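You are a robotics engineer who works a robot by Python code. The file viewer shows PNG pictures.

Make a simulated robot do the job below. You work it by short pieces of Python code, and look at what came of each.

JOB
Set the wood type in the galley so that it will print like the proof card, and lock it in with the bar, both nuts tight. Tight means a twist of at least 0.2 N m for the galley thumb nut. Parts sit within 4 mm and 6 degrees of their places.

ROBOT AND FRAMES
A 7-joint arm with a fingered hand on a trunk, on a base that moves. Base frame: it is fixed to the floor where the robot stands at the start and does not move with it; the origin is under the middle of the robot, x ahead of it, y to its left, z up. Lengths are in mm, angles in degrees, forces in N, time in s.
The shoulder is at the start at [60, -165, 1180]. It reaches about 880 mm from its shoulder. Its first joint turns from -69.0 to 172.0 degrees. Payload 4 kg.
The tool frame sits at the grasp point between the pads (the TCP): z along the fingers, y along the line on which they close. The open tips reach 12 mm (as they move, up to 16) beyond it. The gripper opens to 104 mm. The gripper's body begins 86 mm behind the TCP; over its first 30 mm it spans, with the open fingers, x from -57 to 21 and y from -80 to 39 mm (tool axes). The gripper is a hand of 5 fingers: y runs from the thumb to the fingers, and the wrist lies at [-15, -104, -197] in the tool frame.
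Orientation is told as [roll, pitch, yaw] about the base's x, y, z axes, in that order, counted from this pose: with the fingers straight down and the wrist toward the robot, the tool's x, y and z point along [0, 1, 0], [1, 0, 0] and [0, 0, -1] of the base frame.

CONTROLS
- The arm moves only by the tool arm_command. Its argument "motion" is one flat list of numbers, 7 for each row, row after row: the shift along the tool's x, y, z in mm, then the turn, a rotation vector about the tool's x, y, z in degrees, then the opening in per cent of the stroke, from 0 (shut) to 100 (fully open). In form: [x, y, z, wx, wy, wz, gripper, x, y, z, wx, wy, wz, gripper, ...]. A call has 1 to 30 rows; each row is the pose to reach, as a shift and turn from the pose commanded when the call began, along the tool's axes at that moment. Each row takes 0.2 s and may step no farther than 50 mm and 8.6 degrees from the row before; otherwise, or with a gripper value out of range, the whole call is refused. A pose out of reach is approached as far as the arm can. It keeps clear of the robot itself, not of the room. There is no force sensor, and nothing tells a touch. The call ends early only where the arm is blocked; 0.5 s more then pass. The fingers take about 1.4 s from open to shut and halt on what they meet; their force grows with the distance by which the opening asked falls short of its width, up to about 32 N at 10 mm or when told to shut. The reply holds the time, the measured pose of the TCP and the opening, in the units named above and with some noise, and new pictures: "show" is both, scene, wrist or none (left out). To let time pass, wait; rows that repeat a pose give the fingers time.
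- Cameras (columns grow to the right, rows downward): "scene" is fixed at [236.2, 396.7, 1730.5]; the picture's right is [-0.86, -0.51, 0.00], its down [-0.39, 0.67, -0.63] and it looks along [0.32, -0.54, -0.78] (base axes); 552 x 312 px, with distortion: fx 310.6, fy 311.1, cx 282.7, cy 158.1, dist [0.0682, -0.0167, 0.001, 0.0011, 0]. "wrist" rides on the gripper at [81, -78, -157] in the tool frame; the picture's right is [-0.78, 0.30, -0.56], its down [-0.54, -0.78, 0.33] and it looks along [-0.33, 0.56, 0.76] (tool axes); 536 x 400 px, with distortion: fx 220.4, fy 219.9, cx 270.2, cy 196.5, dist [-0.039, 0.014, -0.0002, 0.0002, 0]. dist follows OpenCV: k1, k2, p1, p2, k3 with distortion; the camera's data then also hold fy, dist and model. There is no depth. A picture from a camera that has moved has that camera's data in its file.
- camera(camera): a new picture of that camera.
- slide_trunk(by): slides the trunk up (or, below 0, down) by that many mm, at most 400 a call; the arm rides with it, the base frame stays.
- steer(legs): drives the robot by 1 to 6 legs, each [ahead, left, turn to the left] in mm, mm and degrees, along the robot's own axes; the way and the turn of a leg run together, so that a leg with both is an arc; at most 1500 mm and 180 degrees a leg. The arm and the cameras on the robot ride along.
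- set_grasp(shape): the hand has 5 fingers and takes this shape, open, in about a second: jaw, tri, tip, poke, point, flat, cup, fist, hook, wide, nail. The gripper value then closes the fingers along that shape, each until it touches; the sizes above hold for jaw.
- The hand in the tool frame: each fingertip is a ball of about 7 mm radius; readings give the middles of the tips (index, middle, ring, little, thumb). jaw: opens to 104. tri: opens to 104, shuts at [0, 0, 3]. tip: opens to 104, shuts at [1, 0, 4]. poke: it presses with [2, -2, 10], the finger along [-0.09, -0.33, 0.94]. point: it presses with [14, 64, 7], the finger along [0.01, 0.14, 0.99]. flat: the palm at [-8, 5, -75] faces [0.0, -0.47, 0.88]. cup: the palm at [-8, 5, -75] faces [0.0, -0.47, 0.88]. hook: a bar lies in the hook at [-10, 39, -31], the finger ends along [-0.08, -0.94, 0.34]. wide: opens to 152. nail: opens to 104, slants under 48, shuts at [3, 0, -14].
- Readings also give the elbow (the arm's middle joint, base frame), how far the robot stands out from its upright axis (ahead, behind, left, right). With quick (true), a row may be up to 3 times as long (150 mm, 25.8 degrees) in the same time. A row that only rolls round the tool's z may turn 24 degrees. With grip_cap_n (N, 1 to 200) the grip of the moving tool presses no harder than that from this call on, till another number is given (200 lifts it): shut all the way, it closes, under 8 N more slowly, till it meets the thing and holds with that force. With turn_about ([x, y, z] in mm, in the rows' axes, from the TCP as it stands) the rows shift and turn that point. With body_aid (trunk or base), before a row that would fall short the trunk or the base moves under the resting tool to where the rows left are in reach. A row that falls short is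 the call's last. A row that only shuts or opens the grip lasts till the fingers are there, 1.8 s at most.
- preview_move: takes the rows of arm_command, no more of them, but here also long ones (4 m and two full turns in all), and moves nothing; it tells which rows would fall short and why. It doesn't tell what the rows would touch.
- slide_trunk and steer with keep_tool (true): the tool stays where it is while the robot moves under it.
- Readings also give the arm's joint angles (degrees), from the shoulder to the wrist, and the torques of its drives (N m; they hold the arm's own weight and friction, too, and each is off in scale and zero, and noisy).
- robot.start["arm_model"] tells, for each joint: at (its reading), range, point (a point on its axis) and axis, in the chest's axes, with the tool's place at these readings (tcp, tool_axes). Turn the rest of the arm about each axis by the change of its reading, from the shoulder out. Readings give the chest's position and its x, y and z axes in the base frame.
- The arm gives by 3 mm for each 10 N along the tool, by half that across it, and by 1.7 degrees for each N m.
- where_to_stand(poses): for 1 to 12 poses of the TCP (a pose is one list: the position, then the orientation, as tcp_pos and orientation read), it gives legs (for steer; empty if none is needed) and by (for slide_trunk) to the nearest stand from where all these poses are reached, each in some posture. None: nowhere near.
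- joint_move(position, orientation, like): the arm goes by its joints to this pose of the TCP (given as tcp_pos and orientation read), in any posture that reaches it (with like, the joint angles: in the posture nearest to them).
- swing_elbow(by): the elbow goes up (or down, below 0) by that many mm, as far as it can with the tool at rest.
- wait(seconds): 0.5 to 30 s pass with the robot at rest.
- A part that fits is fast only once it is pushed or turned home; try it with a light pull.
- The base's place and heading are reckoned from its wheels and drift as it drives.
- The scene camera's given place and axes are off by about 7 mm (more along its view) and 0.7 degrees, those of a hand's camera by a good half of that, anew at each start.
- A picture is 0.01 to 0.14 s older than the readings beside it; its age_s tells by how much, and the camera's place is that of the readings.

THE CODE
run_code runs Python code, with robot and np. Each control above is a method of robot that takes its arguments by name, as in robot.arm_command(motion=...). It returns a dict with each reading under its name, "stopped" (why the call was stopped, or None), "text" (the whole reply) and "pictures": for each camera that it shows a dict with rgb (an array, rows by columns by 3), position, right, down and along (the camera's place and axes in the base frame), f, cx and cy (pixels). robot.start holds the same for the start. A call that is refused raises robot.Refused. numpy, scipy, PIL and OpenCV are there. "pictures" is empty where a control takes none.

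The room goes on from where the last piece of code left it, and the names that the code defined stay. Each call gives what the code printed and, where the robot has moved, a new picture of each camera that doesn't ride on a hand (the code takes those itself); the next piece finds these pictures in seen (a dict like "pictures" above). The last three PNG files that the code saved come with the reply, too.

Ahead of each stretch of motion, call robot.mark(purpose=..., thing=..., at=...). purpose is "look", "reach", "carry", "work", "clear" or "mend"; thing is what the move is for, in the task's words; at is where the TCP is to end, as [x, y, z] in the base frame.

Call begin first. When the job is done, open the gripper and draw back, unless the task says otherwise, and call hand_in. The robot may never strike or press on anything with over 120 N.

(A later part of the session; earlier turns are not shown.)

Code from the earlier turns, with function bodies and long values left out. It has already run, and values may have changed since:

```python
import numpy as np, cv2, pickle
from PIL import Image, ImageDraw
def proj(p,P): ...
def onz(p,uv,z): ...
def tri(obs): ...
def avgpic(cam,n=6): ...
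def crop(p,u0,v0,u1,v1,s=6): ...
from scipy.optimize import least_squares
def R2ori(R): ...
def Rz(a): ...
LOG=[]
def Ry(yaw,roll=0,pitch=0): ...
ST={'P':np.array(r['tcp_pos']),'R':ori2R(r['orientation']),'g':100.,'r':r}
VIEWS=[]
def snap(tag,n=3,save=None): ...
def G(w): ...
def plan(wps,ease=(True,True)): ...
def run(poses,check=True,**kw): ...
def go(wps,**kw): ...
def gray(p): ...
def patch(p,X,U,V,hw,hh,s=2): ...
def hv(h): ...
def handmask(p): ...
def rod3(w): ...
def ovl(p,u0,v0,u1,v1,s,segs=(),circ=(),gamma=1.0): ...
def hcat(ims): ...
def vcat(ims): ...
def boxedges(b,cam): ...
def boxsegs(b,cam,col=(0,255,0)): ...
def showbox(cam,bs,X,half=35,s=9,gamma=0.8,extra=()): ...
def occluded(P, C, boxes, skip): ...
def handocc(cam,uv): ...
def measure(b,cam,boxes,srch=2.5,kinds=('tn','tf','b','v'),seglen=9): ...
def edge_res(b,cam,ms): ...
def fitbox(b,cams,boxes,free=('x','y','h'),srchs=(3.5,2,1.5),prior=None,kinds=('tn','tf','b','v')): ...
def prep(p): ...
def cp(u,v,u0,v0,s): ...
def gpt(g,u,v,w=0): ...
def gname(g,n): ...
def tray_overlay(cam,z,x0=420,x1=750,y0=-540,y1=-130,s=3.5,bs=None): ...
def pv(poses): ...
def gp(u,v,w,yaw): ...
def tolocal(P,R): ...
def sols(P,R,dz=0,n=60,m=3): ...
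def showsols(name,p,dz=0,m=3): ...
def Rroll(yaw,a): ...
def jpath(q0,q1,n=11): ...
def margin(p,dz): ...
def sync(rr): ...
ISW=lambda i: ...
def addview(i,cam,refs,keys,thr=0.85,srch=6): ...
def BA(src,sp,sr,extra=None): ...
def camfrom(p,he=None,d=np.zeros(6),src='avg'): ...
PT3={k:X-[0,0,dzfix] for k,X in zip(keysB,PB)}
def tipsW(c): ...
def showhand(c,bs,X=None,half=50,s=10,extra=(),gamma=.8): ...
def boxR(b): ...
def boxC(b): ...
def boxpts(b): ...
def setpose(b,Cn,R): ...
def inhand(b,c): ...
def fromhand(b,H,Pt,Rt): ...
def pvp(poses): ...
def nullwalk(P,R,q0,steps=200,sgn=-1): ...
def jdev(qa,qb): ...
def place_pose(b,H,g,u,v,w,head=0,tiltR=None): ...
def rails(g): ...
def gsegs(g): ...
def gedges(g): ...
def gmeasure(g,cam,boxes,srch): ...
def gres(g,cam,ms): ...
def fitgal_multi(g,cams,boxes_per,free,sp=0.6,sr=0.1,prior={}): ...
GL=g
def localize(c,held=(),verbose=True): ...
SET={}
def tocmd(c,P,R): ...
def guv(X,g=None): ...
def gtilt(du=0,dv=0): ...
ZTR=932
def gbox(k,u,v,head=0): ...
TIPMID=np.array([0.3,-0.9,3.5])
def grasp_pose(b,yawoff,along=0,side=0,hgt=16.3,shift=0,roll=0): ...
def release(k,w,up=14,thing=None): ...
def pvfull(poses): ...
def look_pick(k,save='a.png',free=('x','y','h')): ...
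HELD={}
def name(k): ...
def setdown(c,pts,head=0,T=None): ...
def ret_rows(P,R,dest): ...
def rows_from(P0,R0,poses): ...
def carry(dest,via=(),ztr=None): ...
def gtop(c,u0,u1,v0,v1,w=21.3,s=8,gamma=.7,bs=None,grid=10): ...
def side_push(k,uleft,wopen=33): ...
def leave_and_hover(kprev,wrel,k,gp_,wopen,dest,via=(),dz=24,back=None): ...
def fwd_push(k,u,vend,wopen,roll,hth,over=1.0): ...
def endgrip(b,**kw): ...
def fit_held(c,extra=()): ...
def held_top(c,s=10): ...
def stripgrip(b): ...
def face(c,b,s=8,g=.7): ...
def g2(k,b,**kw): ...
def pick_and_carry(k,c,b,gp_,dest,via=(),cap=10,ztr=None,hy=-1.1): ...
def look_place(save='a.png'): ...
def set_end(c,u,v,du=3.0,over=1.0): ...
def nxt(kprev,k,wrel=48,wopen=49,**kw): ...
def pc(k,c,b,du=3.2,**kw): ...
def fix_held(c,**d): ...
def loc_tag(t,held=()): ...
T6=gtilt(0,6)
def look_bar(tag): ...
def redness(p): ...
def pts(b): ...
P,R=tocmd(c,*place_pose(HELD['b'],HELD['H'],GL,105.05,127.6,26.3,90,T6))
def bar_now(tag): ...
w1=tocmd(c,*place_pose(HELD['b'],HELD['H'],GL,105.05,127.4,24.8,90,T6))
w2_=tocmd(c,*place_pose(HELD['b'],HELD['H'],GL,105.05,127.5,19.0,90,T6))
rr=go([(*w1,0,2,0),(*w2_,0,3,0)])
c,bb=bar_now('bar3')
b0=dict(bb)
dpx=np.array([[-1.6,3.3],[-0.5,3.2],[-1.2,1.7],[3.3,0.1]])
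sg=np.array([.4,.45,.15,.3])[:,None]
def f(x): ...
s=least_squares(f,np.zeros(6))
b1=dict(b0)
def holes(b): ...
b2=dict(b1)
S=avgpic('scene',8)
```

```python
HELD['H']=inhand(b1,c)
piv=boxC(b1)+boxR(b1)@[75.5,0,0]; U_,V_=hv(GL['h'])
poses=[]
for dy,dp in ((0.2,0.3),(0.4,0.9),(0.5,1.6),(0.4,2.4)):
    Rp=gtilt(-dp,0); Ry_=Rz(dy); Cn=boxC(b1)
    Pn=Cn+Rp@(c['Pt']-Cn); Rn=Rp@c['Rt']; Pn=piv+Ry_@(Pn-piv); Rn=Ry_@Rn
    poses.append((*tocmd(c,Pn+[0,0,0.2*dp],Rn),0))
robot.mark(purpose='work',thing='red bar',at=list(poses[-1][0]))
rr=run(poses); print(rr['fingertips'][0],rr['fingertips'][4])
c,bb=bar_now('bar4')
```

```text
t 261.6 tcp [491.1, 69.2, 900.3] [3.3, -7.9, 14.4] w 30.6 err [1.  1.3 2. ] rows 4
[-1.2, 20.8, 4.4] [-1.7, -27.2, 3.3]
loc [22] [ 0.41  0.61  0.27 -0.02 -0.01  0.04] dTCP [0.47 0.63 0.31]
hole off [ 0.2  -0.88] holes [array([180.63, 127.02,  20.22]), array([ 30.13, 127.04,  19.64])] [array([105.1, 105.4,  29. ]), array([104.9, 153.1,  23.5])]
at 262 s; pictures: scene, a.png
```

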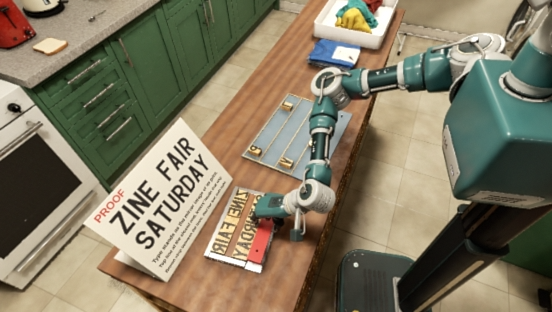

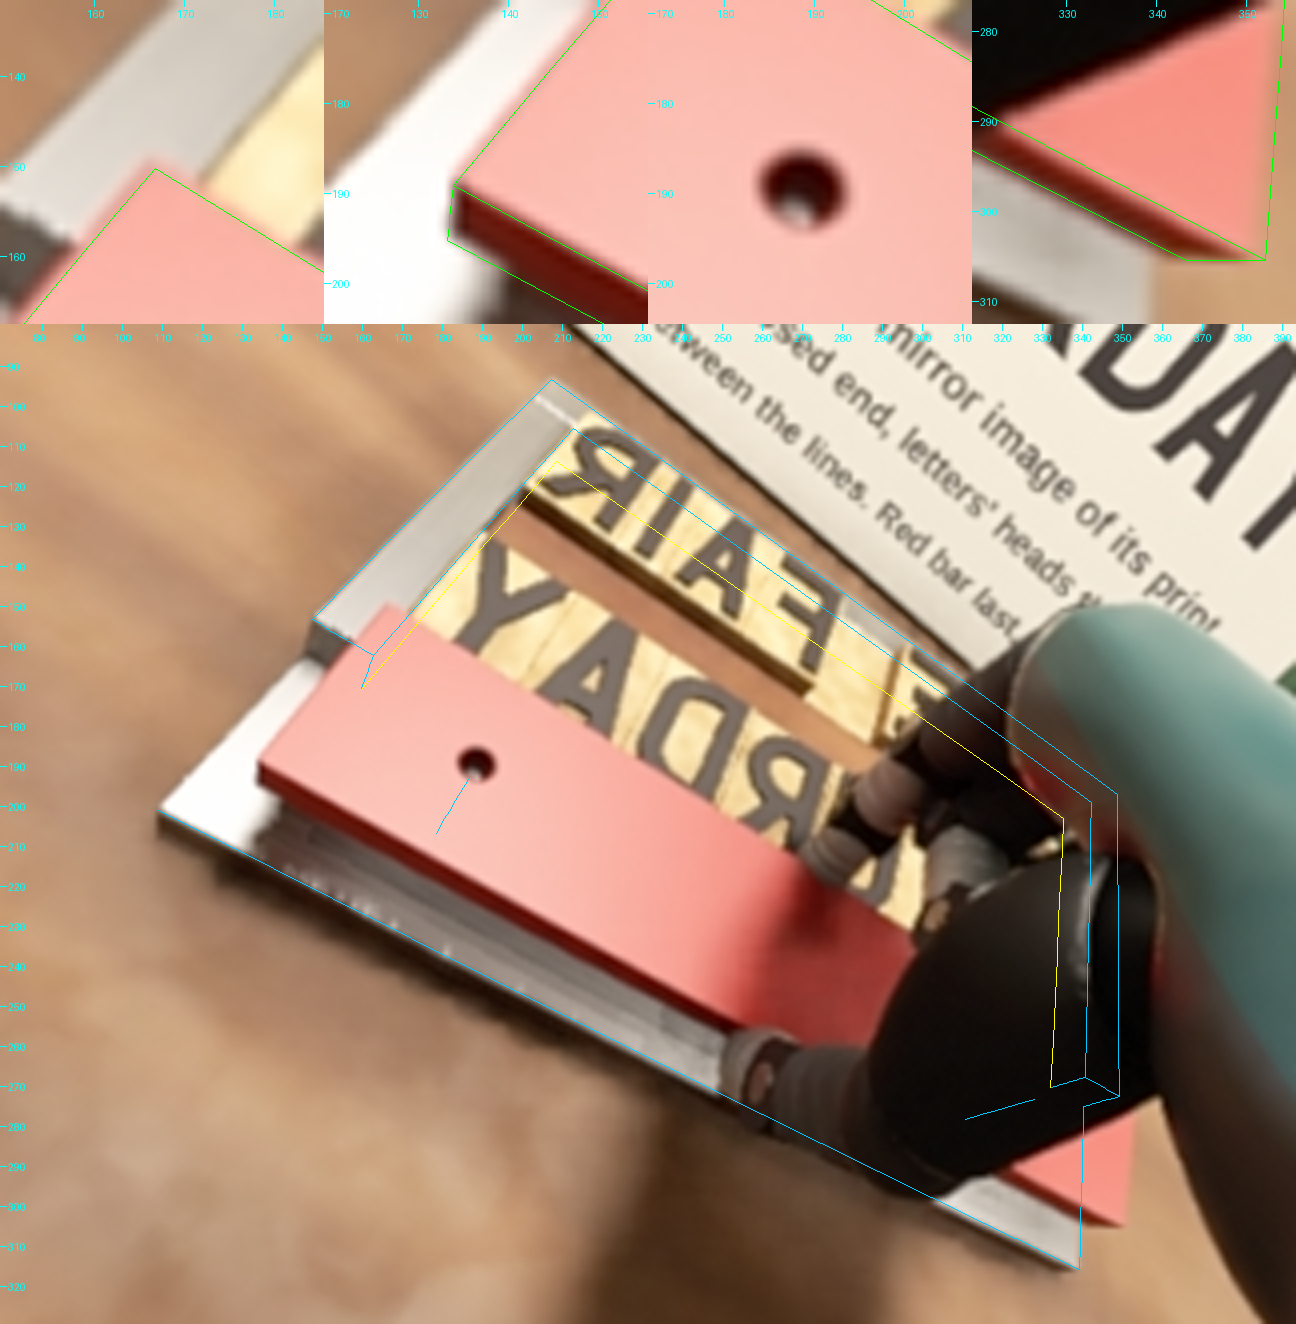

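```python
Cn=boxC(bb); Rp=gtilt(0.9,0); Pn=Cn+Rp@(c['Pt']-Cn)-U_*0.7+[0,0,-0.8]; Rn=Rp@c['Rt']
P,R=tocmd(c,Pn,Rn)
robot.mark(purpose='carry',thing='red bar',at=list(P))
rr=run([(P,R,0)])
robot.mark(purpose='clear',thing='red bar',at=list(P))
rr=run([(P,R,G(46))]); HELD.clear()
V=snap('relbar',n=4); c=camfrom(V); SET['bar']=gbox('bar',105.2,127.4,90); c=localize(c)
ovl(c,70,80,394,330,4,segs=boxsegs(SET['bar'],c),gamma=.8).save('a.png')
S=avgpic('scene',8); crop(S,225,195,295,280,12).save('b.png')
```

```text
t 262.0 tcp [491.0, 69.3, 900.3] [2.8, -7.8, 14.4] w 30.6 err [1.6 1.5 2.8] rows 1
t 263.6 tcp [489.3, 67.3, 899.3] [2.2, -7.6, 14.4] w 50.0 err [-0.1 -0.5  1.8] rows 1
loc [22] [-0.04  0.66  0.14 -0.04  0.02  0.09] dTCP [-0.01  0.73  0.14]
at 264 s; pictures: scene, a.png, b.png
```

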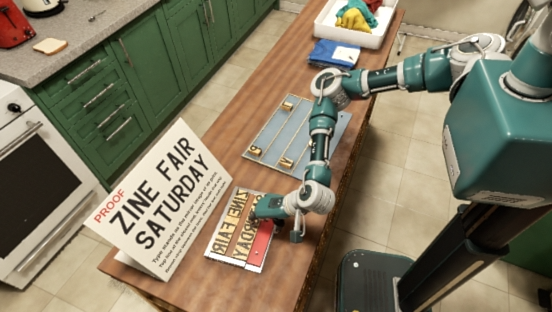

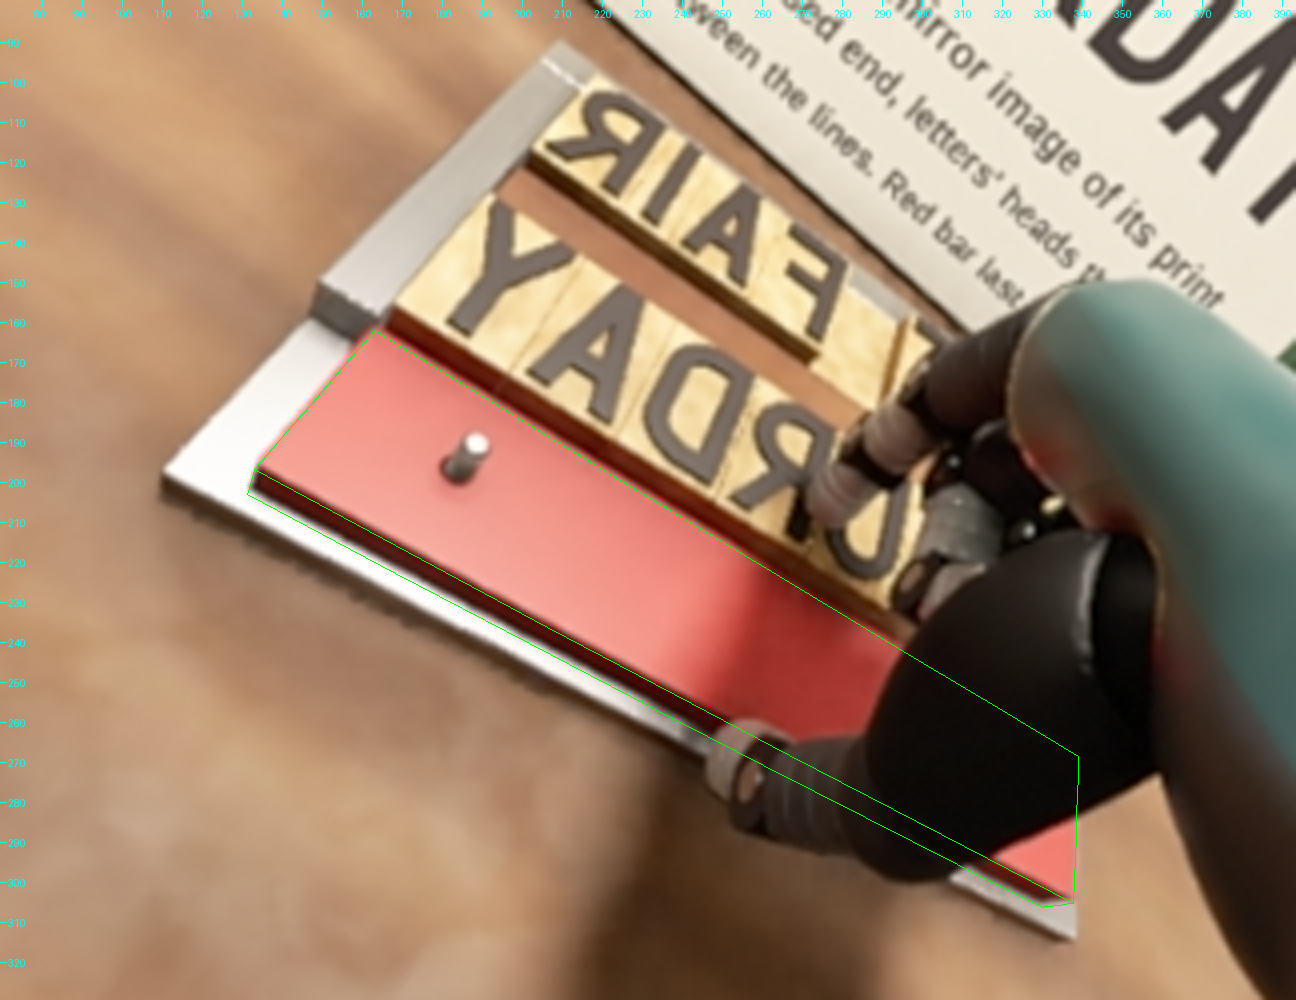

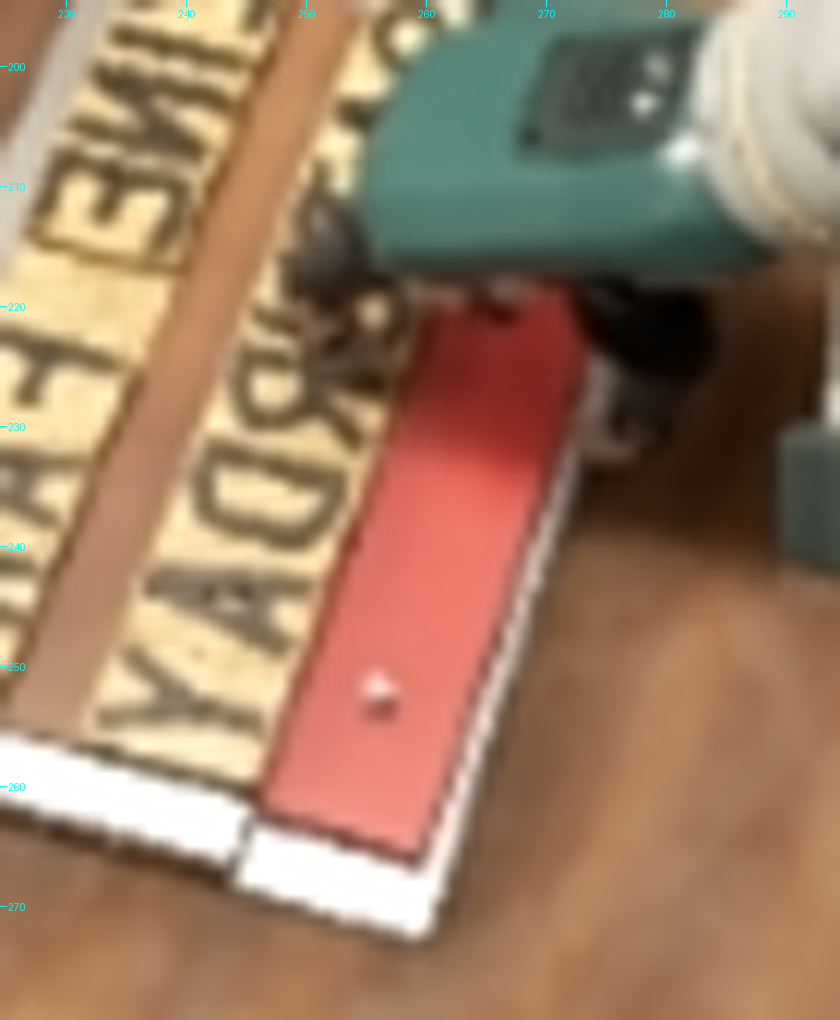

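```python
import inspect
print(PT3['n1'],PT3['n2'],GL)
print(ST['P'],R2ori(ST['R']),ST['g'])
print(ST['r']['text'])
print([k for k in VIEWS.keys()] if isinstance(VIEWS,dict) else len(VIEWS))
```

```text
[ 524.98339905 -300.42128288  885.55565418] [ 528.35704976 -343.12294639  885.23179023] {'x': 640.8248854718523, 'y': -1.215875627130287, 'h': 14.805489171875992, 'z': 869.5285276569962, 'W': 210.4010016892014, 't': 13.537594664044075, 'Hr': 13.114788981594444, 'Ls': 105.48835251378526, 'Lp': 150.70822348287587, 'us': 75.3, 'vs': 127.45, 'Hs': 24.5}
[489.371164    67.78511861 897.45897673] [ 2.39608577 -7.63464512 14.46904481] 44.230769230769226
t: 263.6
tcp_pos: [489.3, 67.3, 899.3]
orientation: [2.2, -7.6, 14.4]
gripper_width: 50.0
shape: tip
fingertips: [[-0.3, 33.8, 3.8], [-8.8, -3.8, -48.4], [-24.9, -7.4, -56.2], [-37.1, -6.8, -63.0], [0.3, -30.5, 2.7]]
joint angles: [62.0, 15.5, -100.9, 100.4, 14.8, -85.6, 105.4]
joint torques: [14.84, -3.3, 6.9, 3.4, -0.71, -0.21, -0.24]
elbow: [471.8, -281.2, 1155.4]
joints allow a turn about the tool's z of: [90.0, -100.0]
trunk travel left (down, up): [-810.0, 100.0]
robot x, y, heading: [55.8, -189.4, 22.0]
stands out: [550.0, 240.0, 240.0, 298.0]
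chest position: [60.0, -192.1, 1313.8]
chest axes: [[0.9272, 0.3745, -0.0023], [-0.3745, 0.9272, 0.0012], [0.0026, -0.0003, 1.0]]
98
at 264 s; pictures: none, as the robot has not moved
```

```python
L=[]
for i,V in enumerate(VIEWS):
    c=camfrom(V)
    for n in ('n1','n2'):
        uv=proj(c,PT3[n]); uv=np.ravel(uv); d=np.linalg.norm(PT3[n]-c['position'])
        front=(PT3[n]-c['position'])@c['along']>0
        if front and 10<uv[0]<526 and 10<uv[1]<390: L.append((round(d),i,V['tag'],n,uv.round()))
L.sort(key=lambda a:a[0])
for l in L[:30]: print(l)
```

```text
(155, 50, 'gripstrip', 'n1', array([191., 261.]))
(169, 50, 'gripstrip', 'n2', array([245., 287.]))
(170, 26, 'gripsp', 'n1', array([243., 311.]))
(170, 26, 'gripsp', 'n2', array([214., 386.]))
(172, 40, 'gripI1', 'n1', array([204., 376.]))
(178, 16, 'gripN', 'n2', array([ 92., 155.]))
(179, 49, 'hovstrip', 'n1', array([183., 267.]))
(189, 76, 'gripD', 'n2', array([176., 155.]))
(190, 25, 'hovsp', 'n2', array([199., 372.]))
(191, 25, 'hovsp', 'n1', array([227., 307.]))
(192, 49, 'hovstrip', 'n2', array([232., 290.]))
(194, 39, 'hovI1', 'n1', array([197., 367.]))
(200, 15, 'hovN', 'n2', array([ 93., 173.]))
(208, 75, 'hovD', 'n2', array([171., 171.]))
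(214, 76, 'gripD', 'n1', array([210., 130.]))
(229, 45, 'gripR1', 'n2', array([193., 101.]))
(229, 91, 'gripbar', 'n1', array([314., 206.]))
(231, 75, 'hovD', 'n1', array([202., 146.]))
(233, 45, 'gripR1', 'n1', array([234., 124.]))
(233, 56, 'gripS', 'n2', array([121.,  64.]))
(235, 72, 'gripR2', 'n2', array([326., 263.]))
(240, 92, 'liftbar', 'n1', array([302., 210.]))
(244, 12, 'gripI2', 'n2', array([192.,  75.]))
(245, 44, 'hovR1', 'n2', array([190., 116.]))
(247, 2, 'aboveZ', 'n1', array([191., 363.]))
(247, 90, 'hovbar', 'n1', array([298., 213.]))
(248, 55, 'hovS', 'n2', array([117.,  85.]))
(249, 44, 'hovR1', 'n1', array([228., 137.]))
(251, 64, 'gripT', 'n2', array([266., 131.]))
(254, 6, 'gripZ', 'n1', array([343., 279.]))
at 264 s; pictures: none, as the robot has not moved
```

```python
ims=[]
for i,n in [(50,'n1'),(50,'n2'),(26,'n1'),(16,'n2'),(76,'n2'),(76,'n1'),(45,'n2'),(91,'n1')]:
    c=camfrom(VIEWS[i]); uv=np.ravel(proj(c,PT3[n]-[0,0,6])).astype(int); h=30
    u0=int(np.clip(uv[0]-h,0,536-2*h)); v0=int(np.clip(uv[1]-h,0,400-2*h))
    I=ovl(c,u0,v0,u0+2*h,v0+2*h,7,gamma=.7); 
    d=PT3[n]-c['position']; el=np.degrees(np.arcsin(-d[2]/np.linalg.norm(d)))
    ImageDraw.Draw(I).text((5,400),f'{i} {n} el {el:.0f}',fill=(255,255,0)); ims.append(I)
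vcat([hcat(ims[:4]),hcat(ims[4:])]).save('nuts.png')
```

```text
at 264 s; pictures: nuts.png
```

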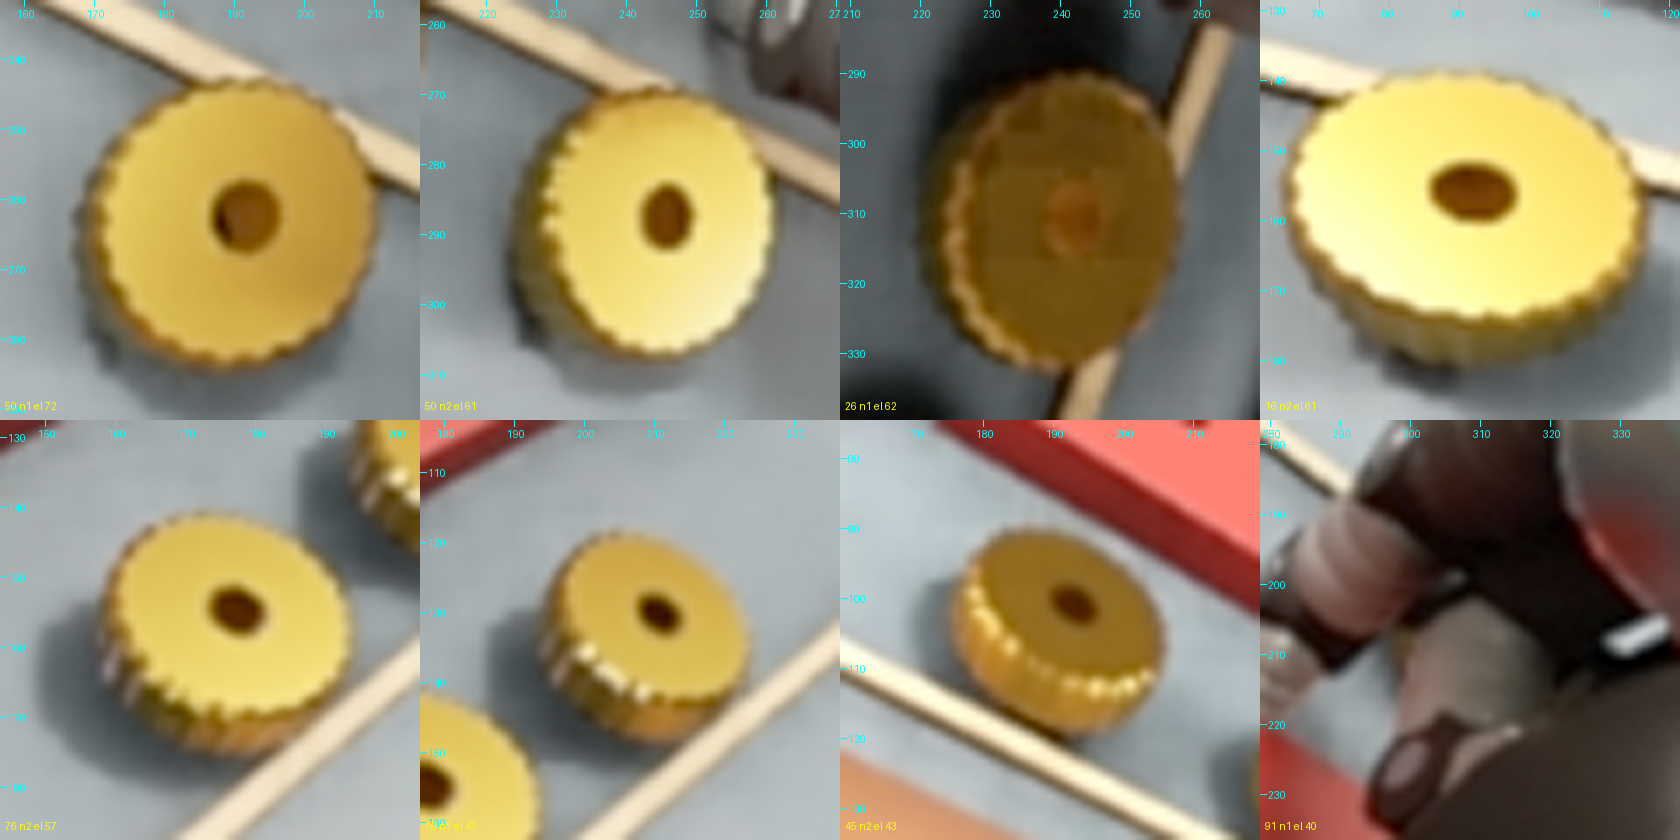

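```python
def circsegs(C,r,col=(0,255,0),n=24,ax=None):
    t=np.linspace(0,2*np.pi,n+1)
    if ax is None: e1,e2=np.array([1.,0,0]),np.array([0,1.,0])
    else:
        e1=np.cross(ax,[0,1.,0]); e1/=np.linalg.norm(e1); e2=np.cross(ax,e1)
    P=np.array(C)+r*(np.cos(t)[:,None]*e1+np.sin(t)[:,None]*e2)
    return [(P[i],P[i+1],col) for i in range(n)]
L=[]
for i,V in enumerate(VIEWS):
    c=camfrom(V)
    for n in ('n1','n2'):
        uv=np.ravel(proj(c,PT3[n])); d=PT3[n]-c['position']; D=np.linalg.norm(d)
        if d@c['along']>0 and 20<uv[0]<516 and 20<uv[1]<380: L.append((round(np.degrees(np.arcsin(-d[2]/D))),round(D),i,V['tag'],n,uv.round()))
L.sort(key=lambda a:a[0])
for l in L[:24]: print(l)
ims=[]
for el,D,i,tag,n,uv in L[:16]:
    c=camfrom(VIEWS[i]); uv=np.ravel(proj(c,PT3[n]-[0,0,6])).astype(int); h=20
    u0=int(np.clip(uv[0]-h,0,536-2*h)); v0=int(np.clip(uv[1]-h,0,400-2*h))
    I=ovl(c,u0,v0,u0+2*h,v0+2*h,8,gamma=.7); ImageDraw.Draw(I).text((5,300),f'{i} {n} el {el:.0f}',fill=(255,255,0)); ims.append(I)
vcat([hcat(ims[k:k+4]) for k in (0,4,8,12)]).save('nuts.png')
```

```text
(29, 331, 32, 'gripF', 'n1', array([342., 151.]))
(31, 310, 32, 'gripF', 'n2', array([320., 135.]))
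(32, 345, 31, 'hovF', 'n1', array([334., 165.]))
(32, 300, 68, 'gripU', 'n1', array([267.,  89.]))
(33, 282, 64, 'gripT', 'n1', array([291., 129.]))
(34, 286, 6, 'gripZ', 'n2', array([368., 295.]))
(34, 325, 31, 'hovF', 'n2', array([314., 149.]))
(35, 277, 12, 'gripI2', 'n1', array([213.,  55.]))
(35, 313, 67, 'hovU', 'n1', array([256., 103.]))
(35, 269, 72, 'gripR2', 'n1', array([351., 257.]))
(35, 254, 91, 'gripbar', 'n2', array([341., 226.]))
(36, 266, 56, 'gripS', 'n1', array([122.,  26.]))
(36, 265, 68, 'gripU', 'n2', array([256., 109.]))
(37, 300, 5, 'hovZ', 'n2', array([352., 295.]))
(37, 297, 63, 'hovT', 'n1', array([279., 139.]))
(38, 251, 64, 'gripT', 'n2', array([266., 131.]))
(38, 264, 92, 'liftbar', 'n2', array([329., 229.]))
(39, 254, 6, 'gripZ', 'n1', array([343., 279.]))
(39, 291, 11, 'hovI2', 'n1', array([201.,  71.]))
(39, 285, 71, 'hovR2', 'n1', array([332., 261.]))
(40, 279, 55, 'hovS', 'n1', array([118.,  49.]))
(40, 280, 67, 'hovU', 'n2', array([246., 122.]))
(40, 270, 90, 'hovbar', 'n2', array([324., 232.]))
(40, 229, 91, 'gripbar', 'n1', array([314., 206.]))
at 264 s; pictures: nuts.png
```

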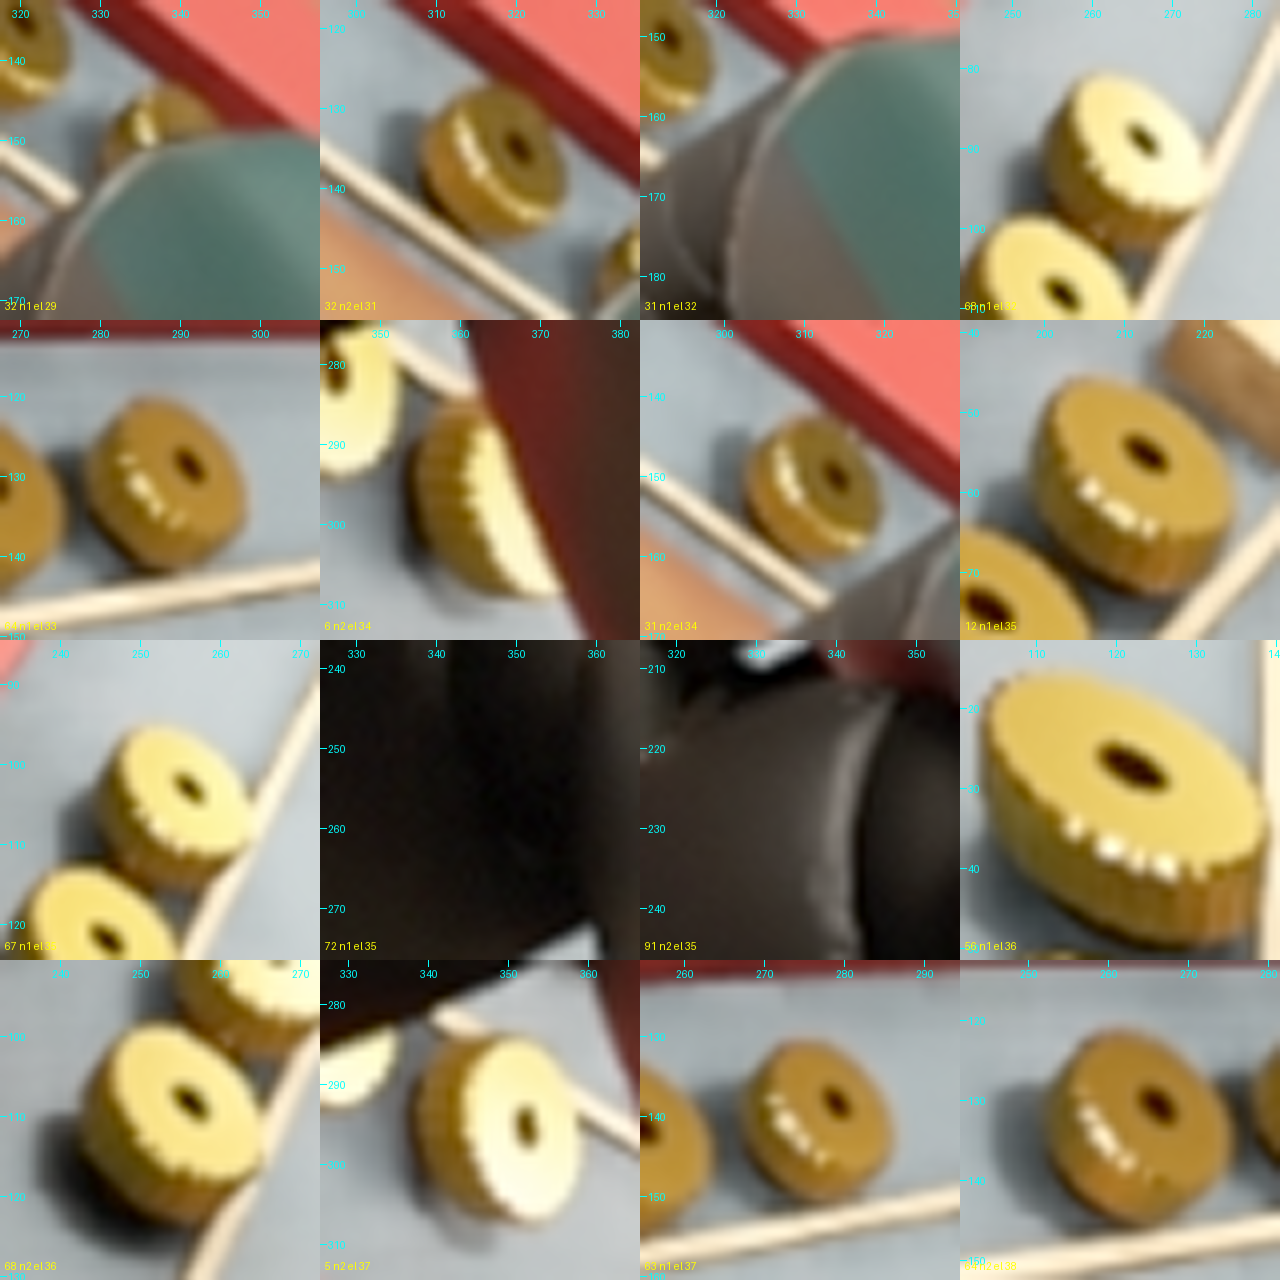

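```python
def holecen(c,X,r=6):
    uv=np.ravel(proj(c,X)); g=c['rgb'][...,0]*.5+c['rgb'][...,1]*.5
    for it in range(3):
        u0,v0=int(round(uv[0])),int(round(uv[1]))
        if u0<r+1 or v0<r+1 or u0>535-r-1 or v0>399-r-1: return None
        P=g[v0-r:v0+r+1,u0-r:u0+r+1]; yy,xx=np.mgrid[-r:r+1,-r:r+1]; m=xx**2+yy**2<=r*r
        hi=np.percentile(P[m],70); lo=P[m].min(); w=np.clip((hi-P)/(hi-lo+1e-6)-.3,0,.5)*m
        uv=np.array([u0+(w*xx).sum()/w.sum(),v0+(w*yy).sum()/w.sum()])
    return uv
sel={'n1':[50,49,76,75,45,44,68,67,64,63,12,11,56,55,6,2,40,39],'n2':[50,49,16,15,76,75,45,44,68,67,64,63,12,56,55,32,31,72,5]}
OBS={}
for n in sel:
    obs=[]
    for i in sel[n]:
        c=camfrom(VIEWS[i]); D=np.linalg.norm(PT3[n]-c['position'])
        uv=holecen(c,PT3[n],r=int(round(220*6/D)))
        if uv is not None: obs.append((c,uv,i))
    for it in range(3):
        X,res=tri([(o[0],o[1]) for o in obs]); keep=[o for o,r_ in zip(obs,res) if r_<max(1.3,np.percentile(res,80))]
        if it<2: obs=keep
    print(n,X.round(2),np.round(res,1),[o[2] for o in obs]); OBS[n]=(X,obs)
ims=[]
for i,n in [(50,'n1'),(50,'n2'),(16,'n2'),(76,'n2'),(56,'n1'),(12,'n1'),(68,'n2'),(45,'n2')]:
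    c=camfrom(VIEWS[i]); X=OBS[n][0]; D=np.linalg.norm(X-c['position']); uvh=holecen(c,X,r=int(round(220*6/D))); Xl=onz(c,uvh[None],X[2])[0]
    uv=np.ravel(proj(c,Xl-[0,0,5])).astype(int); h=30
    u0=int(np.clip(uv[0]-h,0,536-2*h)); v0=int(np.clip(uv[1]-h,0,400-2*h))
    I=ovl(c,u0,v0,u0+2*h,v0+2*h,7,gamma=.7,segs=circsegs(Xl,13)+circsegs(Xl-[0,0,10],13,(255,0,0))+circsegs(Xl,3,(0,255,255)))
    ims.append(I)
vcat([hcat(ims[:4]),hcat(ims[4:])]).save('nuts.png')
```

```text
n1 [ 524.8  -300.51  885.54] [0.9 0.9 0.6 0.3 0.1 0.1 0.2 0.2 0.6 0.3 0.4 1.1 0.3 0.3] [49, 76, 75, 45, 44, 68, 67, 64, 63, 12, 11, 56, 55, 2]
n2 [ 528.2  -342.91  885.63] [1.2 0.7 0.6 0.4 0.2 0.3 0.4 0.1 0.6 0.4 0.3 0.3 0.9 0.2] [50, 49, 75, 45, 44, 68, 67, 64, 63, 12, 55, 32, 31, 5]
at 264 s; pictures: nuts.png
```

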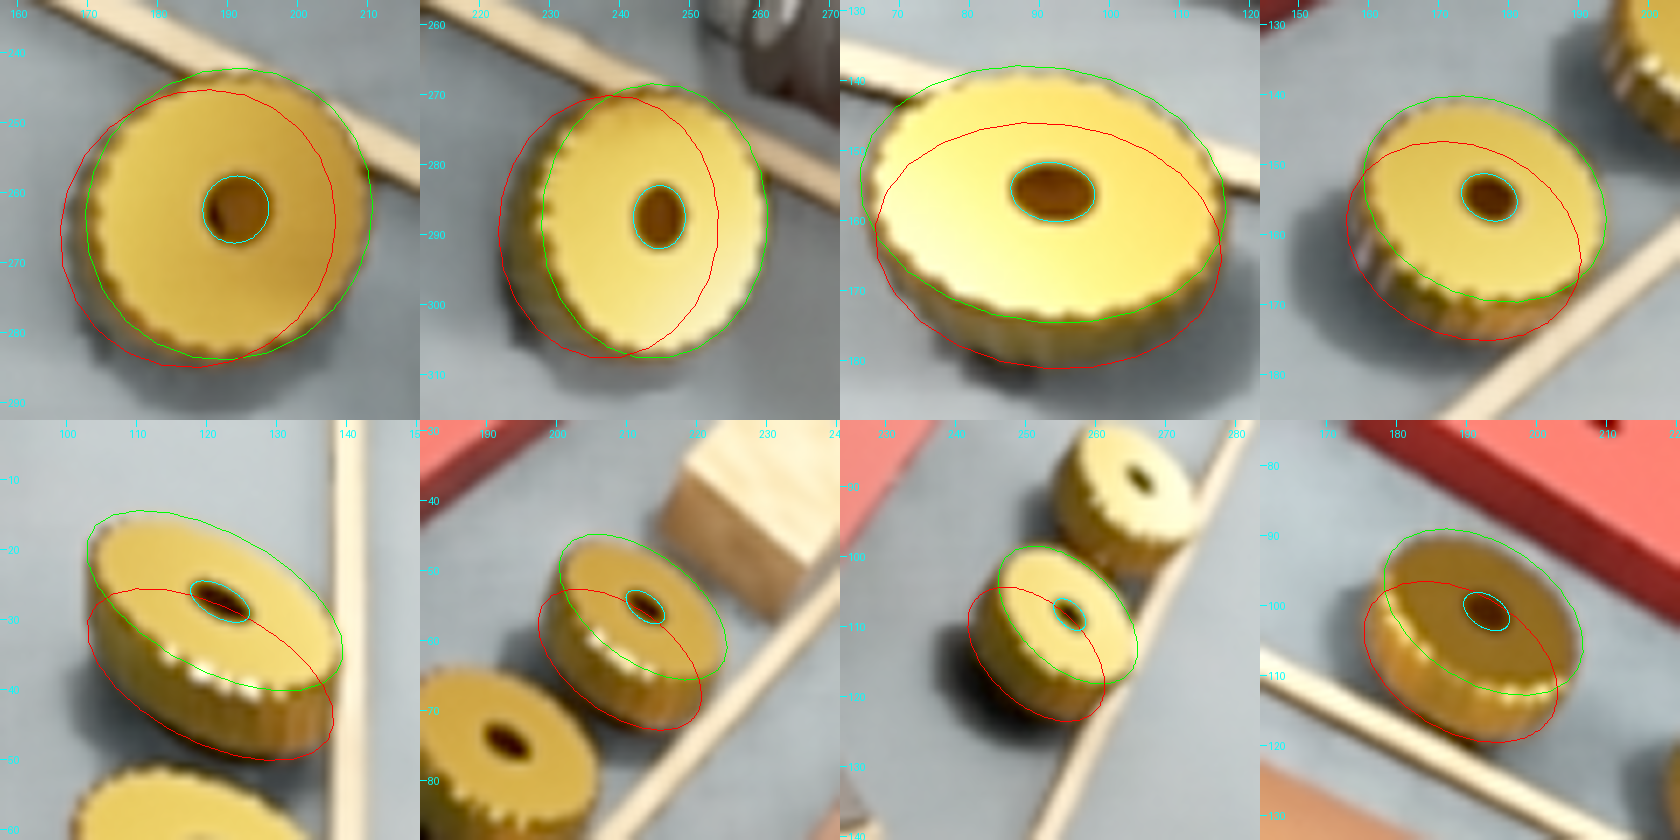

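```python
for k,b in SET.items():
    print(k,np.round(guv(np.array([b['x'],b['y'],b['z']])),1),{kk:round(float(v),1) for kk,v in b.items() if kk not in 'xyz' and np.isscalar(v)})
NUT={n:OBS[n][0].copy() for n in OBS}
STUD={'R':(30.0,127.5),'L':(180.6,127.4)}
ROLL=rod3([-1.5,0,0])
def npose(C,yaw):
    R=Ry(yaw)@ROLL
    return np.array(C,float)-R@TIPMID,R
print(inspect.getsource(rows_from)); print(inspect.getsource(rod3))
for n,s,yp in [('n1','L',135),('n1','R',135),('n2','R',95),('n2','L',95)]:
  for y0,y1 in [(195,-60),(180,-45)]:
    P,R=npose(NUT[n]-[0,0,3.2],yp); S=gpt(GL,*STUD[s],36)
    ps=[(np.array([ST['P'][0],ST['P'][1],ZTR]),ST['R'],40)]
    for t in (.33,.66,1): ps.append((np.array([*(ST['P'][:2]+(P[:2]-ST['P'][:2])*t),ZTR]),Ry(14+(yp-14)*t),40))
    ps+= [(P,R,40),(np.array([P[0],P[1],ZTR]),R,40)]
    for t in (.33,.66,1): ps.append((np.array([*(P[:2]+(S[:2]-P[:2])*t),ZTR]),Ry(yp+(y0-yp)*t),40))
    for y in list(np.linspace(y0,y1,9))+list(np.linspace(y1,y0,9))[1:]: ps.append((*npose(S,y),40))
    try: print(n,s,y0,y1,pvp(ps)[:400])
    except Exception as e: print(n,s,'ERR',e)
```

```text
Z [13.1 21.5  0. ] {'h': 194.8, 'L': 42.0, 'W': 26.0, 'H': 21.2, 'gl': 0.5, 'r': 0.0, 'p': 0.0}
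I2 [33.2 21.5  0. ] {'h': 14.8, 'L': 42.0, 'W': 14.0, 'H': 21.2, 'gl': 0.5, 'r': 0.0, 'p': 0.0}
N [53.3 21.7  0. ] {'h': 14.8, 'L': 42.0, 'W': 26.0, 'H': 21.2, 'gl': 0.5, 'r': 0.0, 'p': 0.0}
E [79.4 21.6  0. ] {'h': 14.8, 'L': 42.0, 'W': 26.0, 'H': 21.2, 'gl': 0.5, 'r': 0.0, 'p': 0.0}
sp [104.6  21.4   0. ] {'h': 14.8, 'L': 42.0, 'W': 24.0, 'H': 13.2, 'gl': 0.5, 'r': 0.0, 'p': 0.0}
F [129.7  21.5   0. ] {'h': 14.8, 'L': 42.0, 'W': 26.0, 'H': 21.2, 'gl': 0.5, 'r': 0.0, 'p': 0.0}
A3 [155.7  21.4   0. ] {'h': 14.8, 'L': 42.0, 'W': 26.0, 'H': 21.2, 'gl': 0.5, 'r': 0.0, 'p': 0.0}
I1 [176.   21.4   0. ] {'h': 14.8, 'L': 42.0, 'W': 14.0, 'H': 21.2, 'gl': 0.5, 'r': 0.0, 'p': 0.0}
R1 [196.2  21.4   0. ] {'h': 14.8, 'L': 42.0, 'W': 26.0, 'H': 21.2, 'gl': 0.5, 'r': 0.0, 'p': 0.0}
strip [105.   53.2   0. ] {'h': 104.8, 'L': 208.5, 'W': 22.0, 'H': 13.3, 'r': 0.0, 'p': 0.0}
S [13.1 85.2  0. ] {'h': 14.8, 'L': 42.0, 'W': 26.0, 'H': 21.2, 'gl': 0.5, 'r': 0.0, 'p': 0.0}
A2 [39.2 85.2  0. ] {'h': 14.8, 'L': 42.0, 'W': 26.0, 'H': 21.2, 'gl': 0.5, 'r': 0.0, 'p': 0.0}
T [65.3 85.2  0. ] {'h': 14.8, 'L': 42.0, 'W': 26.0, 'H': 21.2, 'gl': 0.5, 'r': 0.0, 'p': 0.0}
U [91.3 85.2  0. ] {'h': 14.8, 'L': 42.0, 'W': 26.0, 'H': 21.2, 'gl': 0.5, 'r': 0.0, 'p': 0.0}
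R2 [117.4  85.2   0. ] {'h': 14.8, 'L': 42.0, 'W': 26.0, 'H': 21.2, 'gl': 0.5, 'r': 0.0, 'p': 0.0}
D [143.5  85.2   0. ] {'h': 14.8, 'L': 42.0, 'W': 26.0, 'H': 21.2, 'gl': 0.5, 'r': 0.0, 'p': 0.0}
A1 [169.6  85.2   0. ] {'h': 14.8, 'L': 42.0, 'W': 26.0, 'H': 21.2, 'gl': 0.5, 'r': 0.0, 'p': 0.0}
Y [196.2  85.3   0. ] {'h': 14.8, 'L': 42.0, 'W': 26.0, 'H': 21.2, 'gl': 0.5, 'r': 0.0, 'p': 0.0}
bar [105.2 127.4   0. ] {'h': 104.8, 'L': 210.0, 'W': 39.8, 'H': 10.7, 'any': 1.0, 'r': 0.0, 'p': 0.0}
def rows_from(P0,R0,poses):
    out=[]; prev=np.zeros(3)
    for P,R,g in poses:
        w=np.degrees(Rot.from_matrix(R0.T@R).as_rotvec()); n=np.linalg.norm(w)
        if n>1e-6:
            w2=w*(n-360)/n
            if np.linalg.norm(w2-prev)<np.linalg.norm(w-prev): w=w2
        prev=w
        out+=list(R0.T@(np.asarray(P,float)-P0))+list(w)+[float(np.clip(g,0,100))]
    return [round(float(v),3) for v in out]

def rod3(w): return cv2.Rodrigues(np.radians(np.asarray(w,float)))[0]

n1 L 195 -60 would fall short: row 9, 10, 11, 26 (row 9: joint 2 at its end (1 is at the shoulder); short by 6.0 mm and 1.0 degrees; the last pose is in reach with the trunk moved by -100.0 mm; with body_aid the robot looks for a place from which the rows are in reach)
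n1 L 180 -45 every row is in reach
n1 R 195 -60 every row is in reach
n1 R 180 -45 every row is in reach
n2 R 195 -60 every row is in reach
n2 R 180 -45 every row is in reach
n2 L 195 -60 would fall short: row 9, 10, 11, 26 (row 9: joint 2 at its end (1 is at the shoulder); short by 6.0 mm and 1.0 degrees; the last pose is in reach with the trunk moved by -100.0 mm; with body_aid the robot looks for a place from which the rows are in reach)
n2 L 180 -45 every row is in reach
at 264 s; pictures: scene
```

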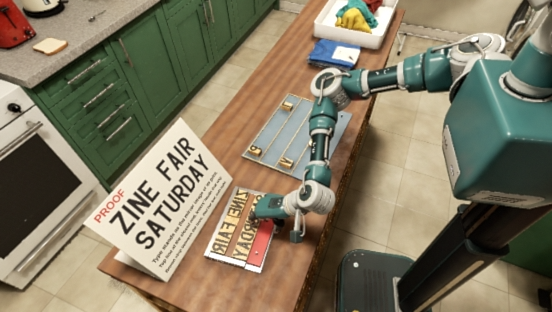

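```python
A=np.array([[r['gripper_width'],*r['fingertips'][0],*r['fingertips'][4]] for r in LOG if r.get('shape')=='tip'])
for lo,hi in [(18,24),(24,28),(28,32),(32,36),(36,42),(42,52)]:
    m=(A[:,0]>=lo)&(A[:,0]<hi)
    if m.any(): print(lo,hi,m.sum(),A[m].mean(0).round(2))
yp=140
P,R=npose(NUT['n1']-[0,0,3.2],yp)
Ph=P+[0,0,20]
wps=[(np.array([ST['P'][0],ST['P'][1],ZTR]),ST['R'],ST['g'],30,14),(np.array([P[0],P[1],ZTR]),R,G(35),45,20),(Ph,R,G(35),25,0)]
ps=plan(wps); print(len(ps)); pvfull(ps)
robot.mark(purpose='reach',thing='galley thumb nut',at=[float(v) for v in P])
rr=run(ps); print(rr['joint angles'],rr['fingertips'])
V=snap('hovn1'); c=camfrom(V)
X=NUT['n1']; uvh=holecen(c,X,r=7); print('seen',onz(c,uvh[None],X[2])[0].round(2),X.round(2))
hcat([showhand(c,[],X=X,half=50,s=8,extra=circsegs(X,13)+circsegs(X,3,(0,255,255))),Image.fromarray(V['rgb'].astype(np.uint8)).resize((1072,800),Image.LANCZOS)]).save('a.png')
```

```text
18 24 13 [ 19.72   0.14  16.37   4.14   0.12 -18.11   3.  ]
24 28 2 [ 25.9    0.2   17.9    4.15  -0.1  -21.     2.25]
28 32 9 [ 30.47  -0.81  21.42   4.31  -1.09 -26.24   3.11]
32 36 16 [ 34.59   0.06  23.95   4.14   0.24 -25.87   3.01]
36 42 31 [ 36.8    0.34  25.14   4.02   0.26 -27.12   3.25]
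42 52 34 [ 48.08   0.08  31.02   3.87   0.38 -32.29   3.05]
19
t 269.4 tcp [525.1, -299.1, 906.7] [0.0, -1.4, 140.3] w 35.5 err [0.7 0.7 0.8] rows 19
[61.1, 67.5, -88.8, 91.3, 118.2, -71.5, -107.4] [[-0.2, 24.8, 3.9], [-8.8, -3.8, -48.4], [-24.3, -6.3, -55.6], [-35.7, -7.8, -61.7], [0.0, -25.6, 2.2]]
seen [ 528.75 -305.57  885.54] [ 524.8  -300.51  885.54]
at 269 s; pictures: scene, a.png
```

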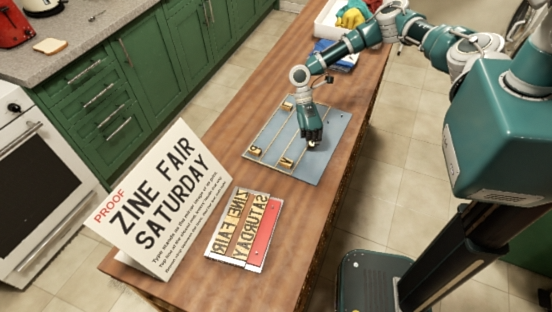

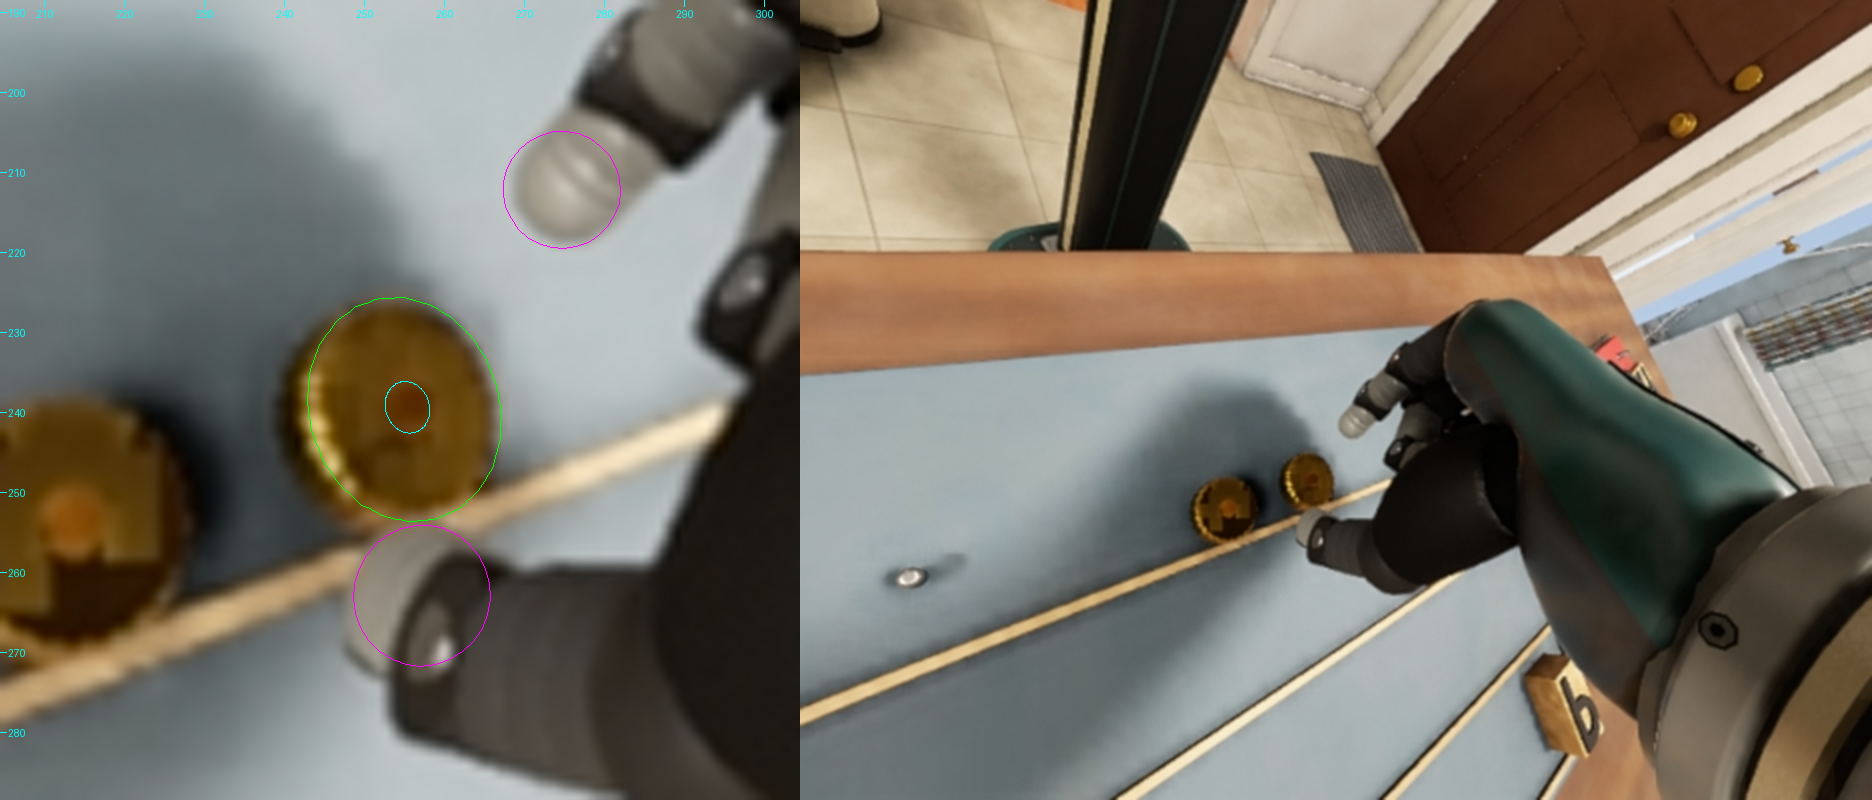

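```python
Xs=onz(c,np.array([[(909-800)/2,577/2]]),872)[0]; print(Xs)
L=[]
for i,V_ in enumerate(VIEWS):
    c_=camfrom(V_); uv=np.ravel(proj(c_,Xs)); d=Xs-c_['position']; D=np.linalg.norm(d)
    if d@c_['along']>0 and 20<uv[0]<516 and 20<uv[1]<380: L.append((round(D),i,V_['tag'],uv.round()))
L.sort(key=lambda a:a[0]); ims=[]
for D,i,tag,uv in L[:12]:
    c_=camfrom(VIEWS[i]); uv=uv.astype(int); h=25
    u0=int(np.clip(uv[0]-h,0,536-2*h)); v0=int(np.clip(uv[1]-h,0,400-2*h))
    I=ovl(c_,u0,v0,u0+2*h,v0+2*h,7,gamma=.8); ImageDraw.Draw(I).text((5,330),f'{i} {tag} {D}',fill=(255,255,0)); ims.append(I)
vcat([hcat(ims[k:k+4]) for k in (0,4,8)]).save('a.png')
```

```text
[ 524.88940425 -437.86932396  872.        ]
at 269 s; pictures: a.png
```

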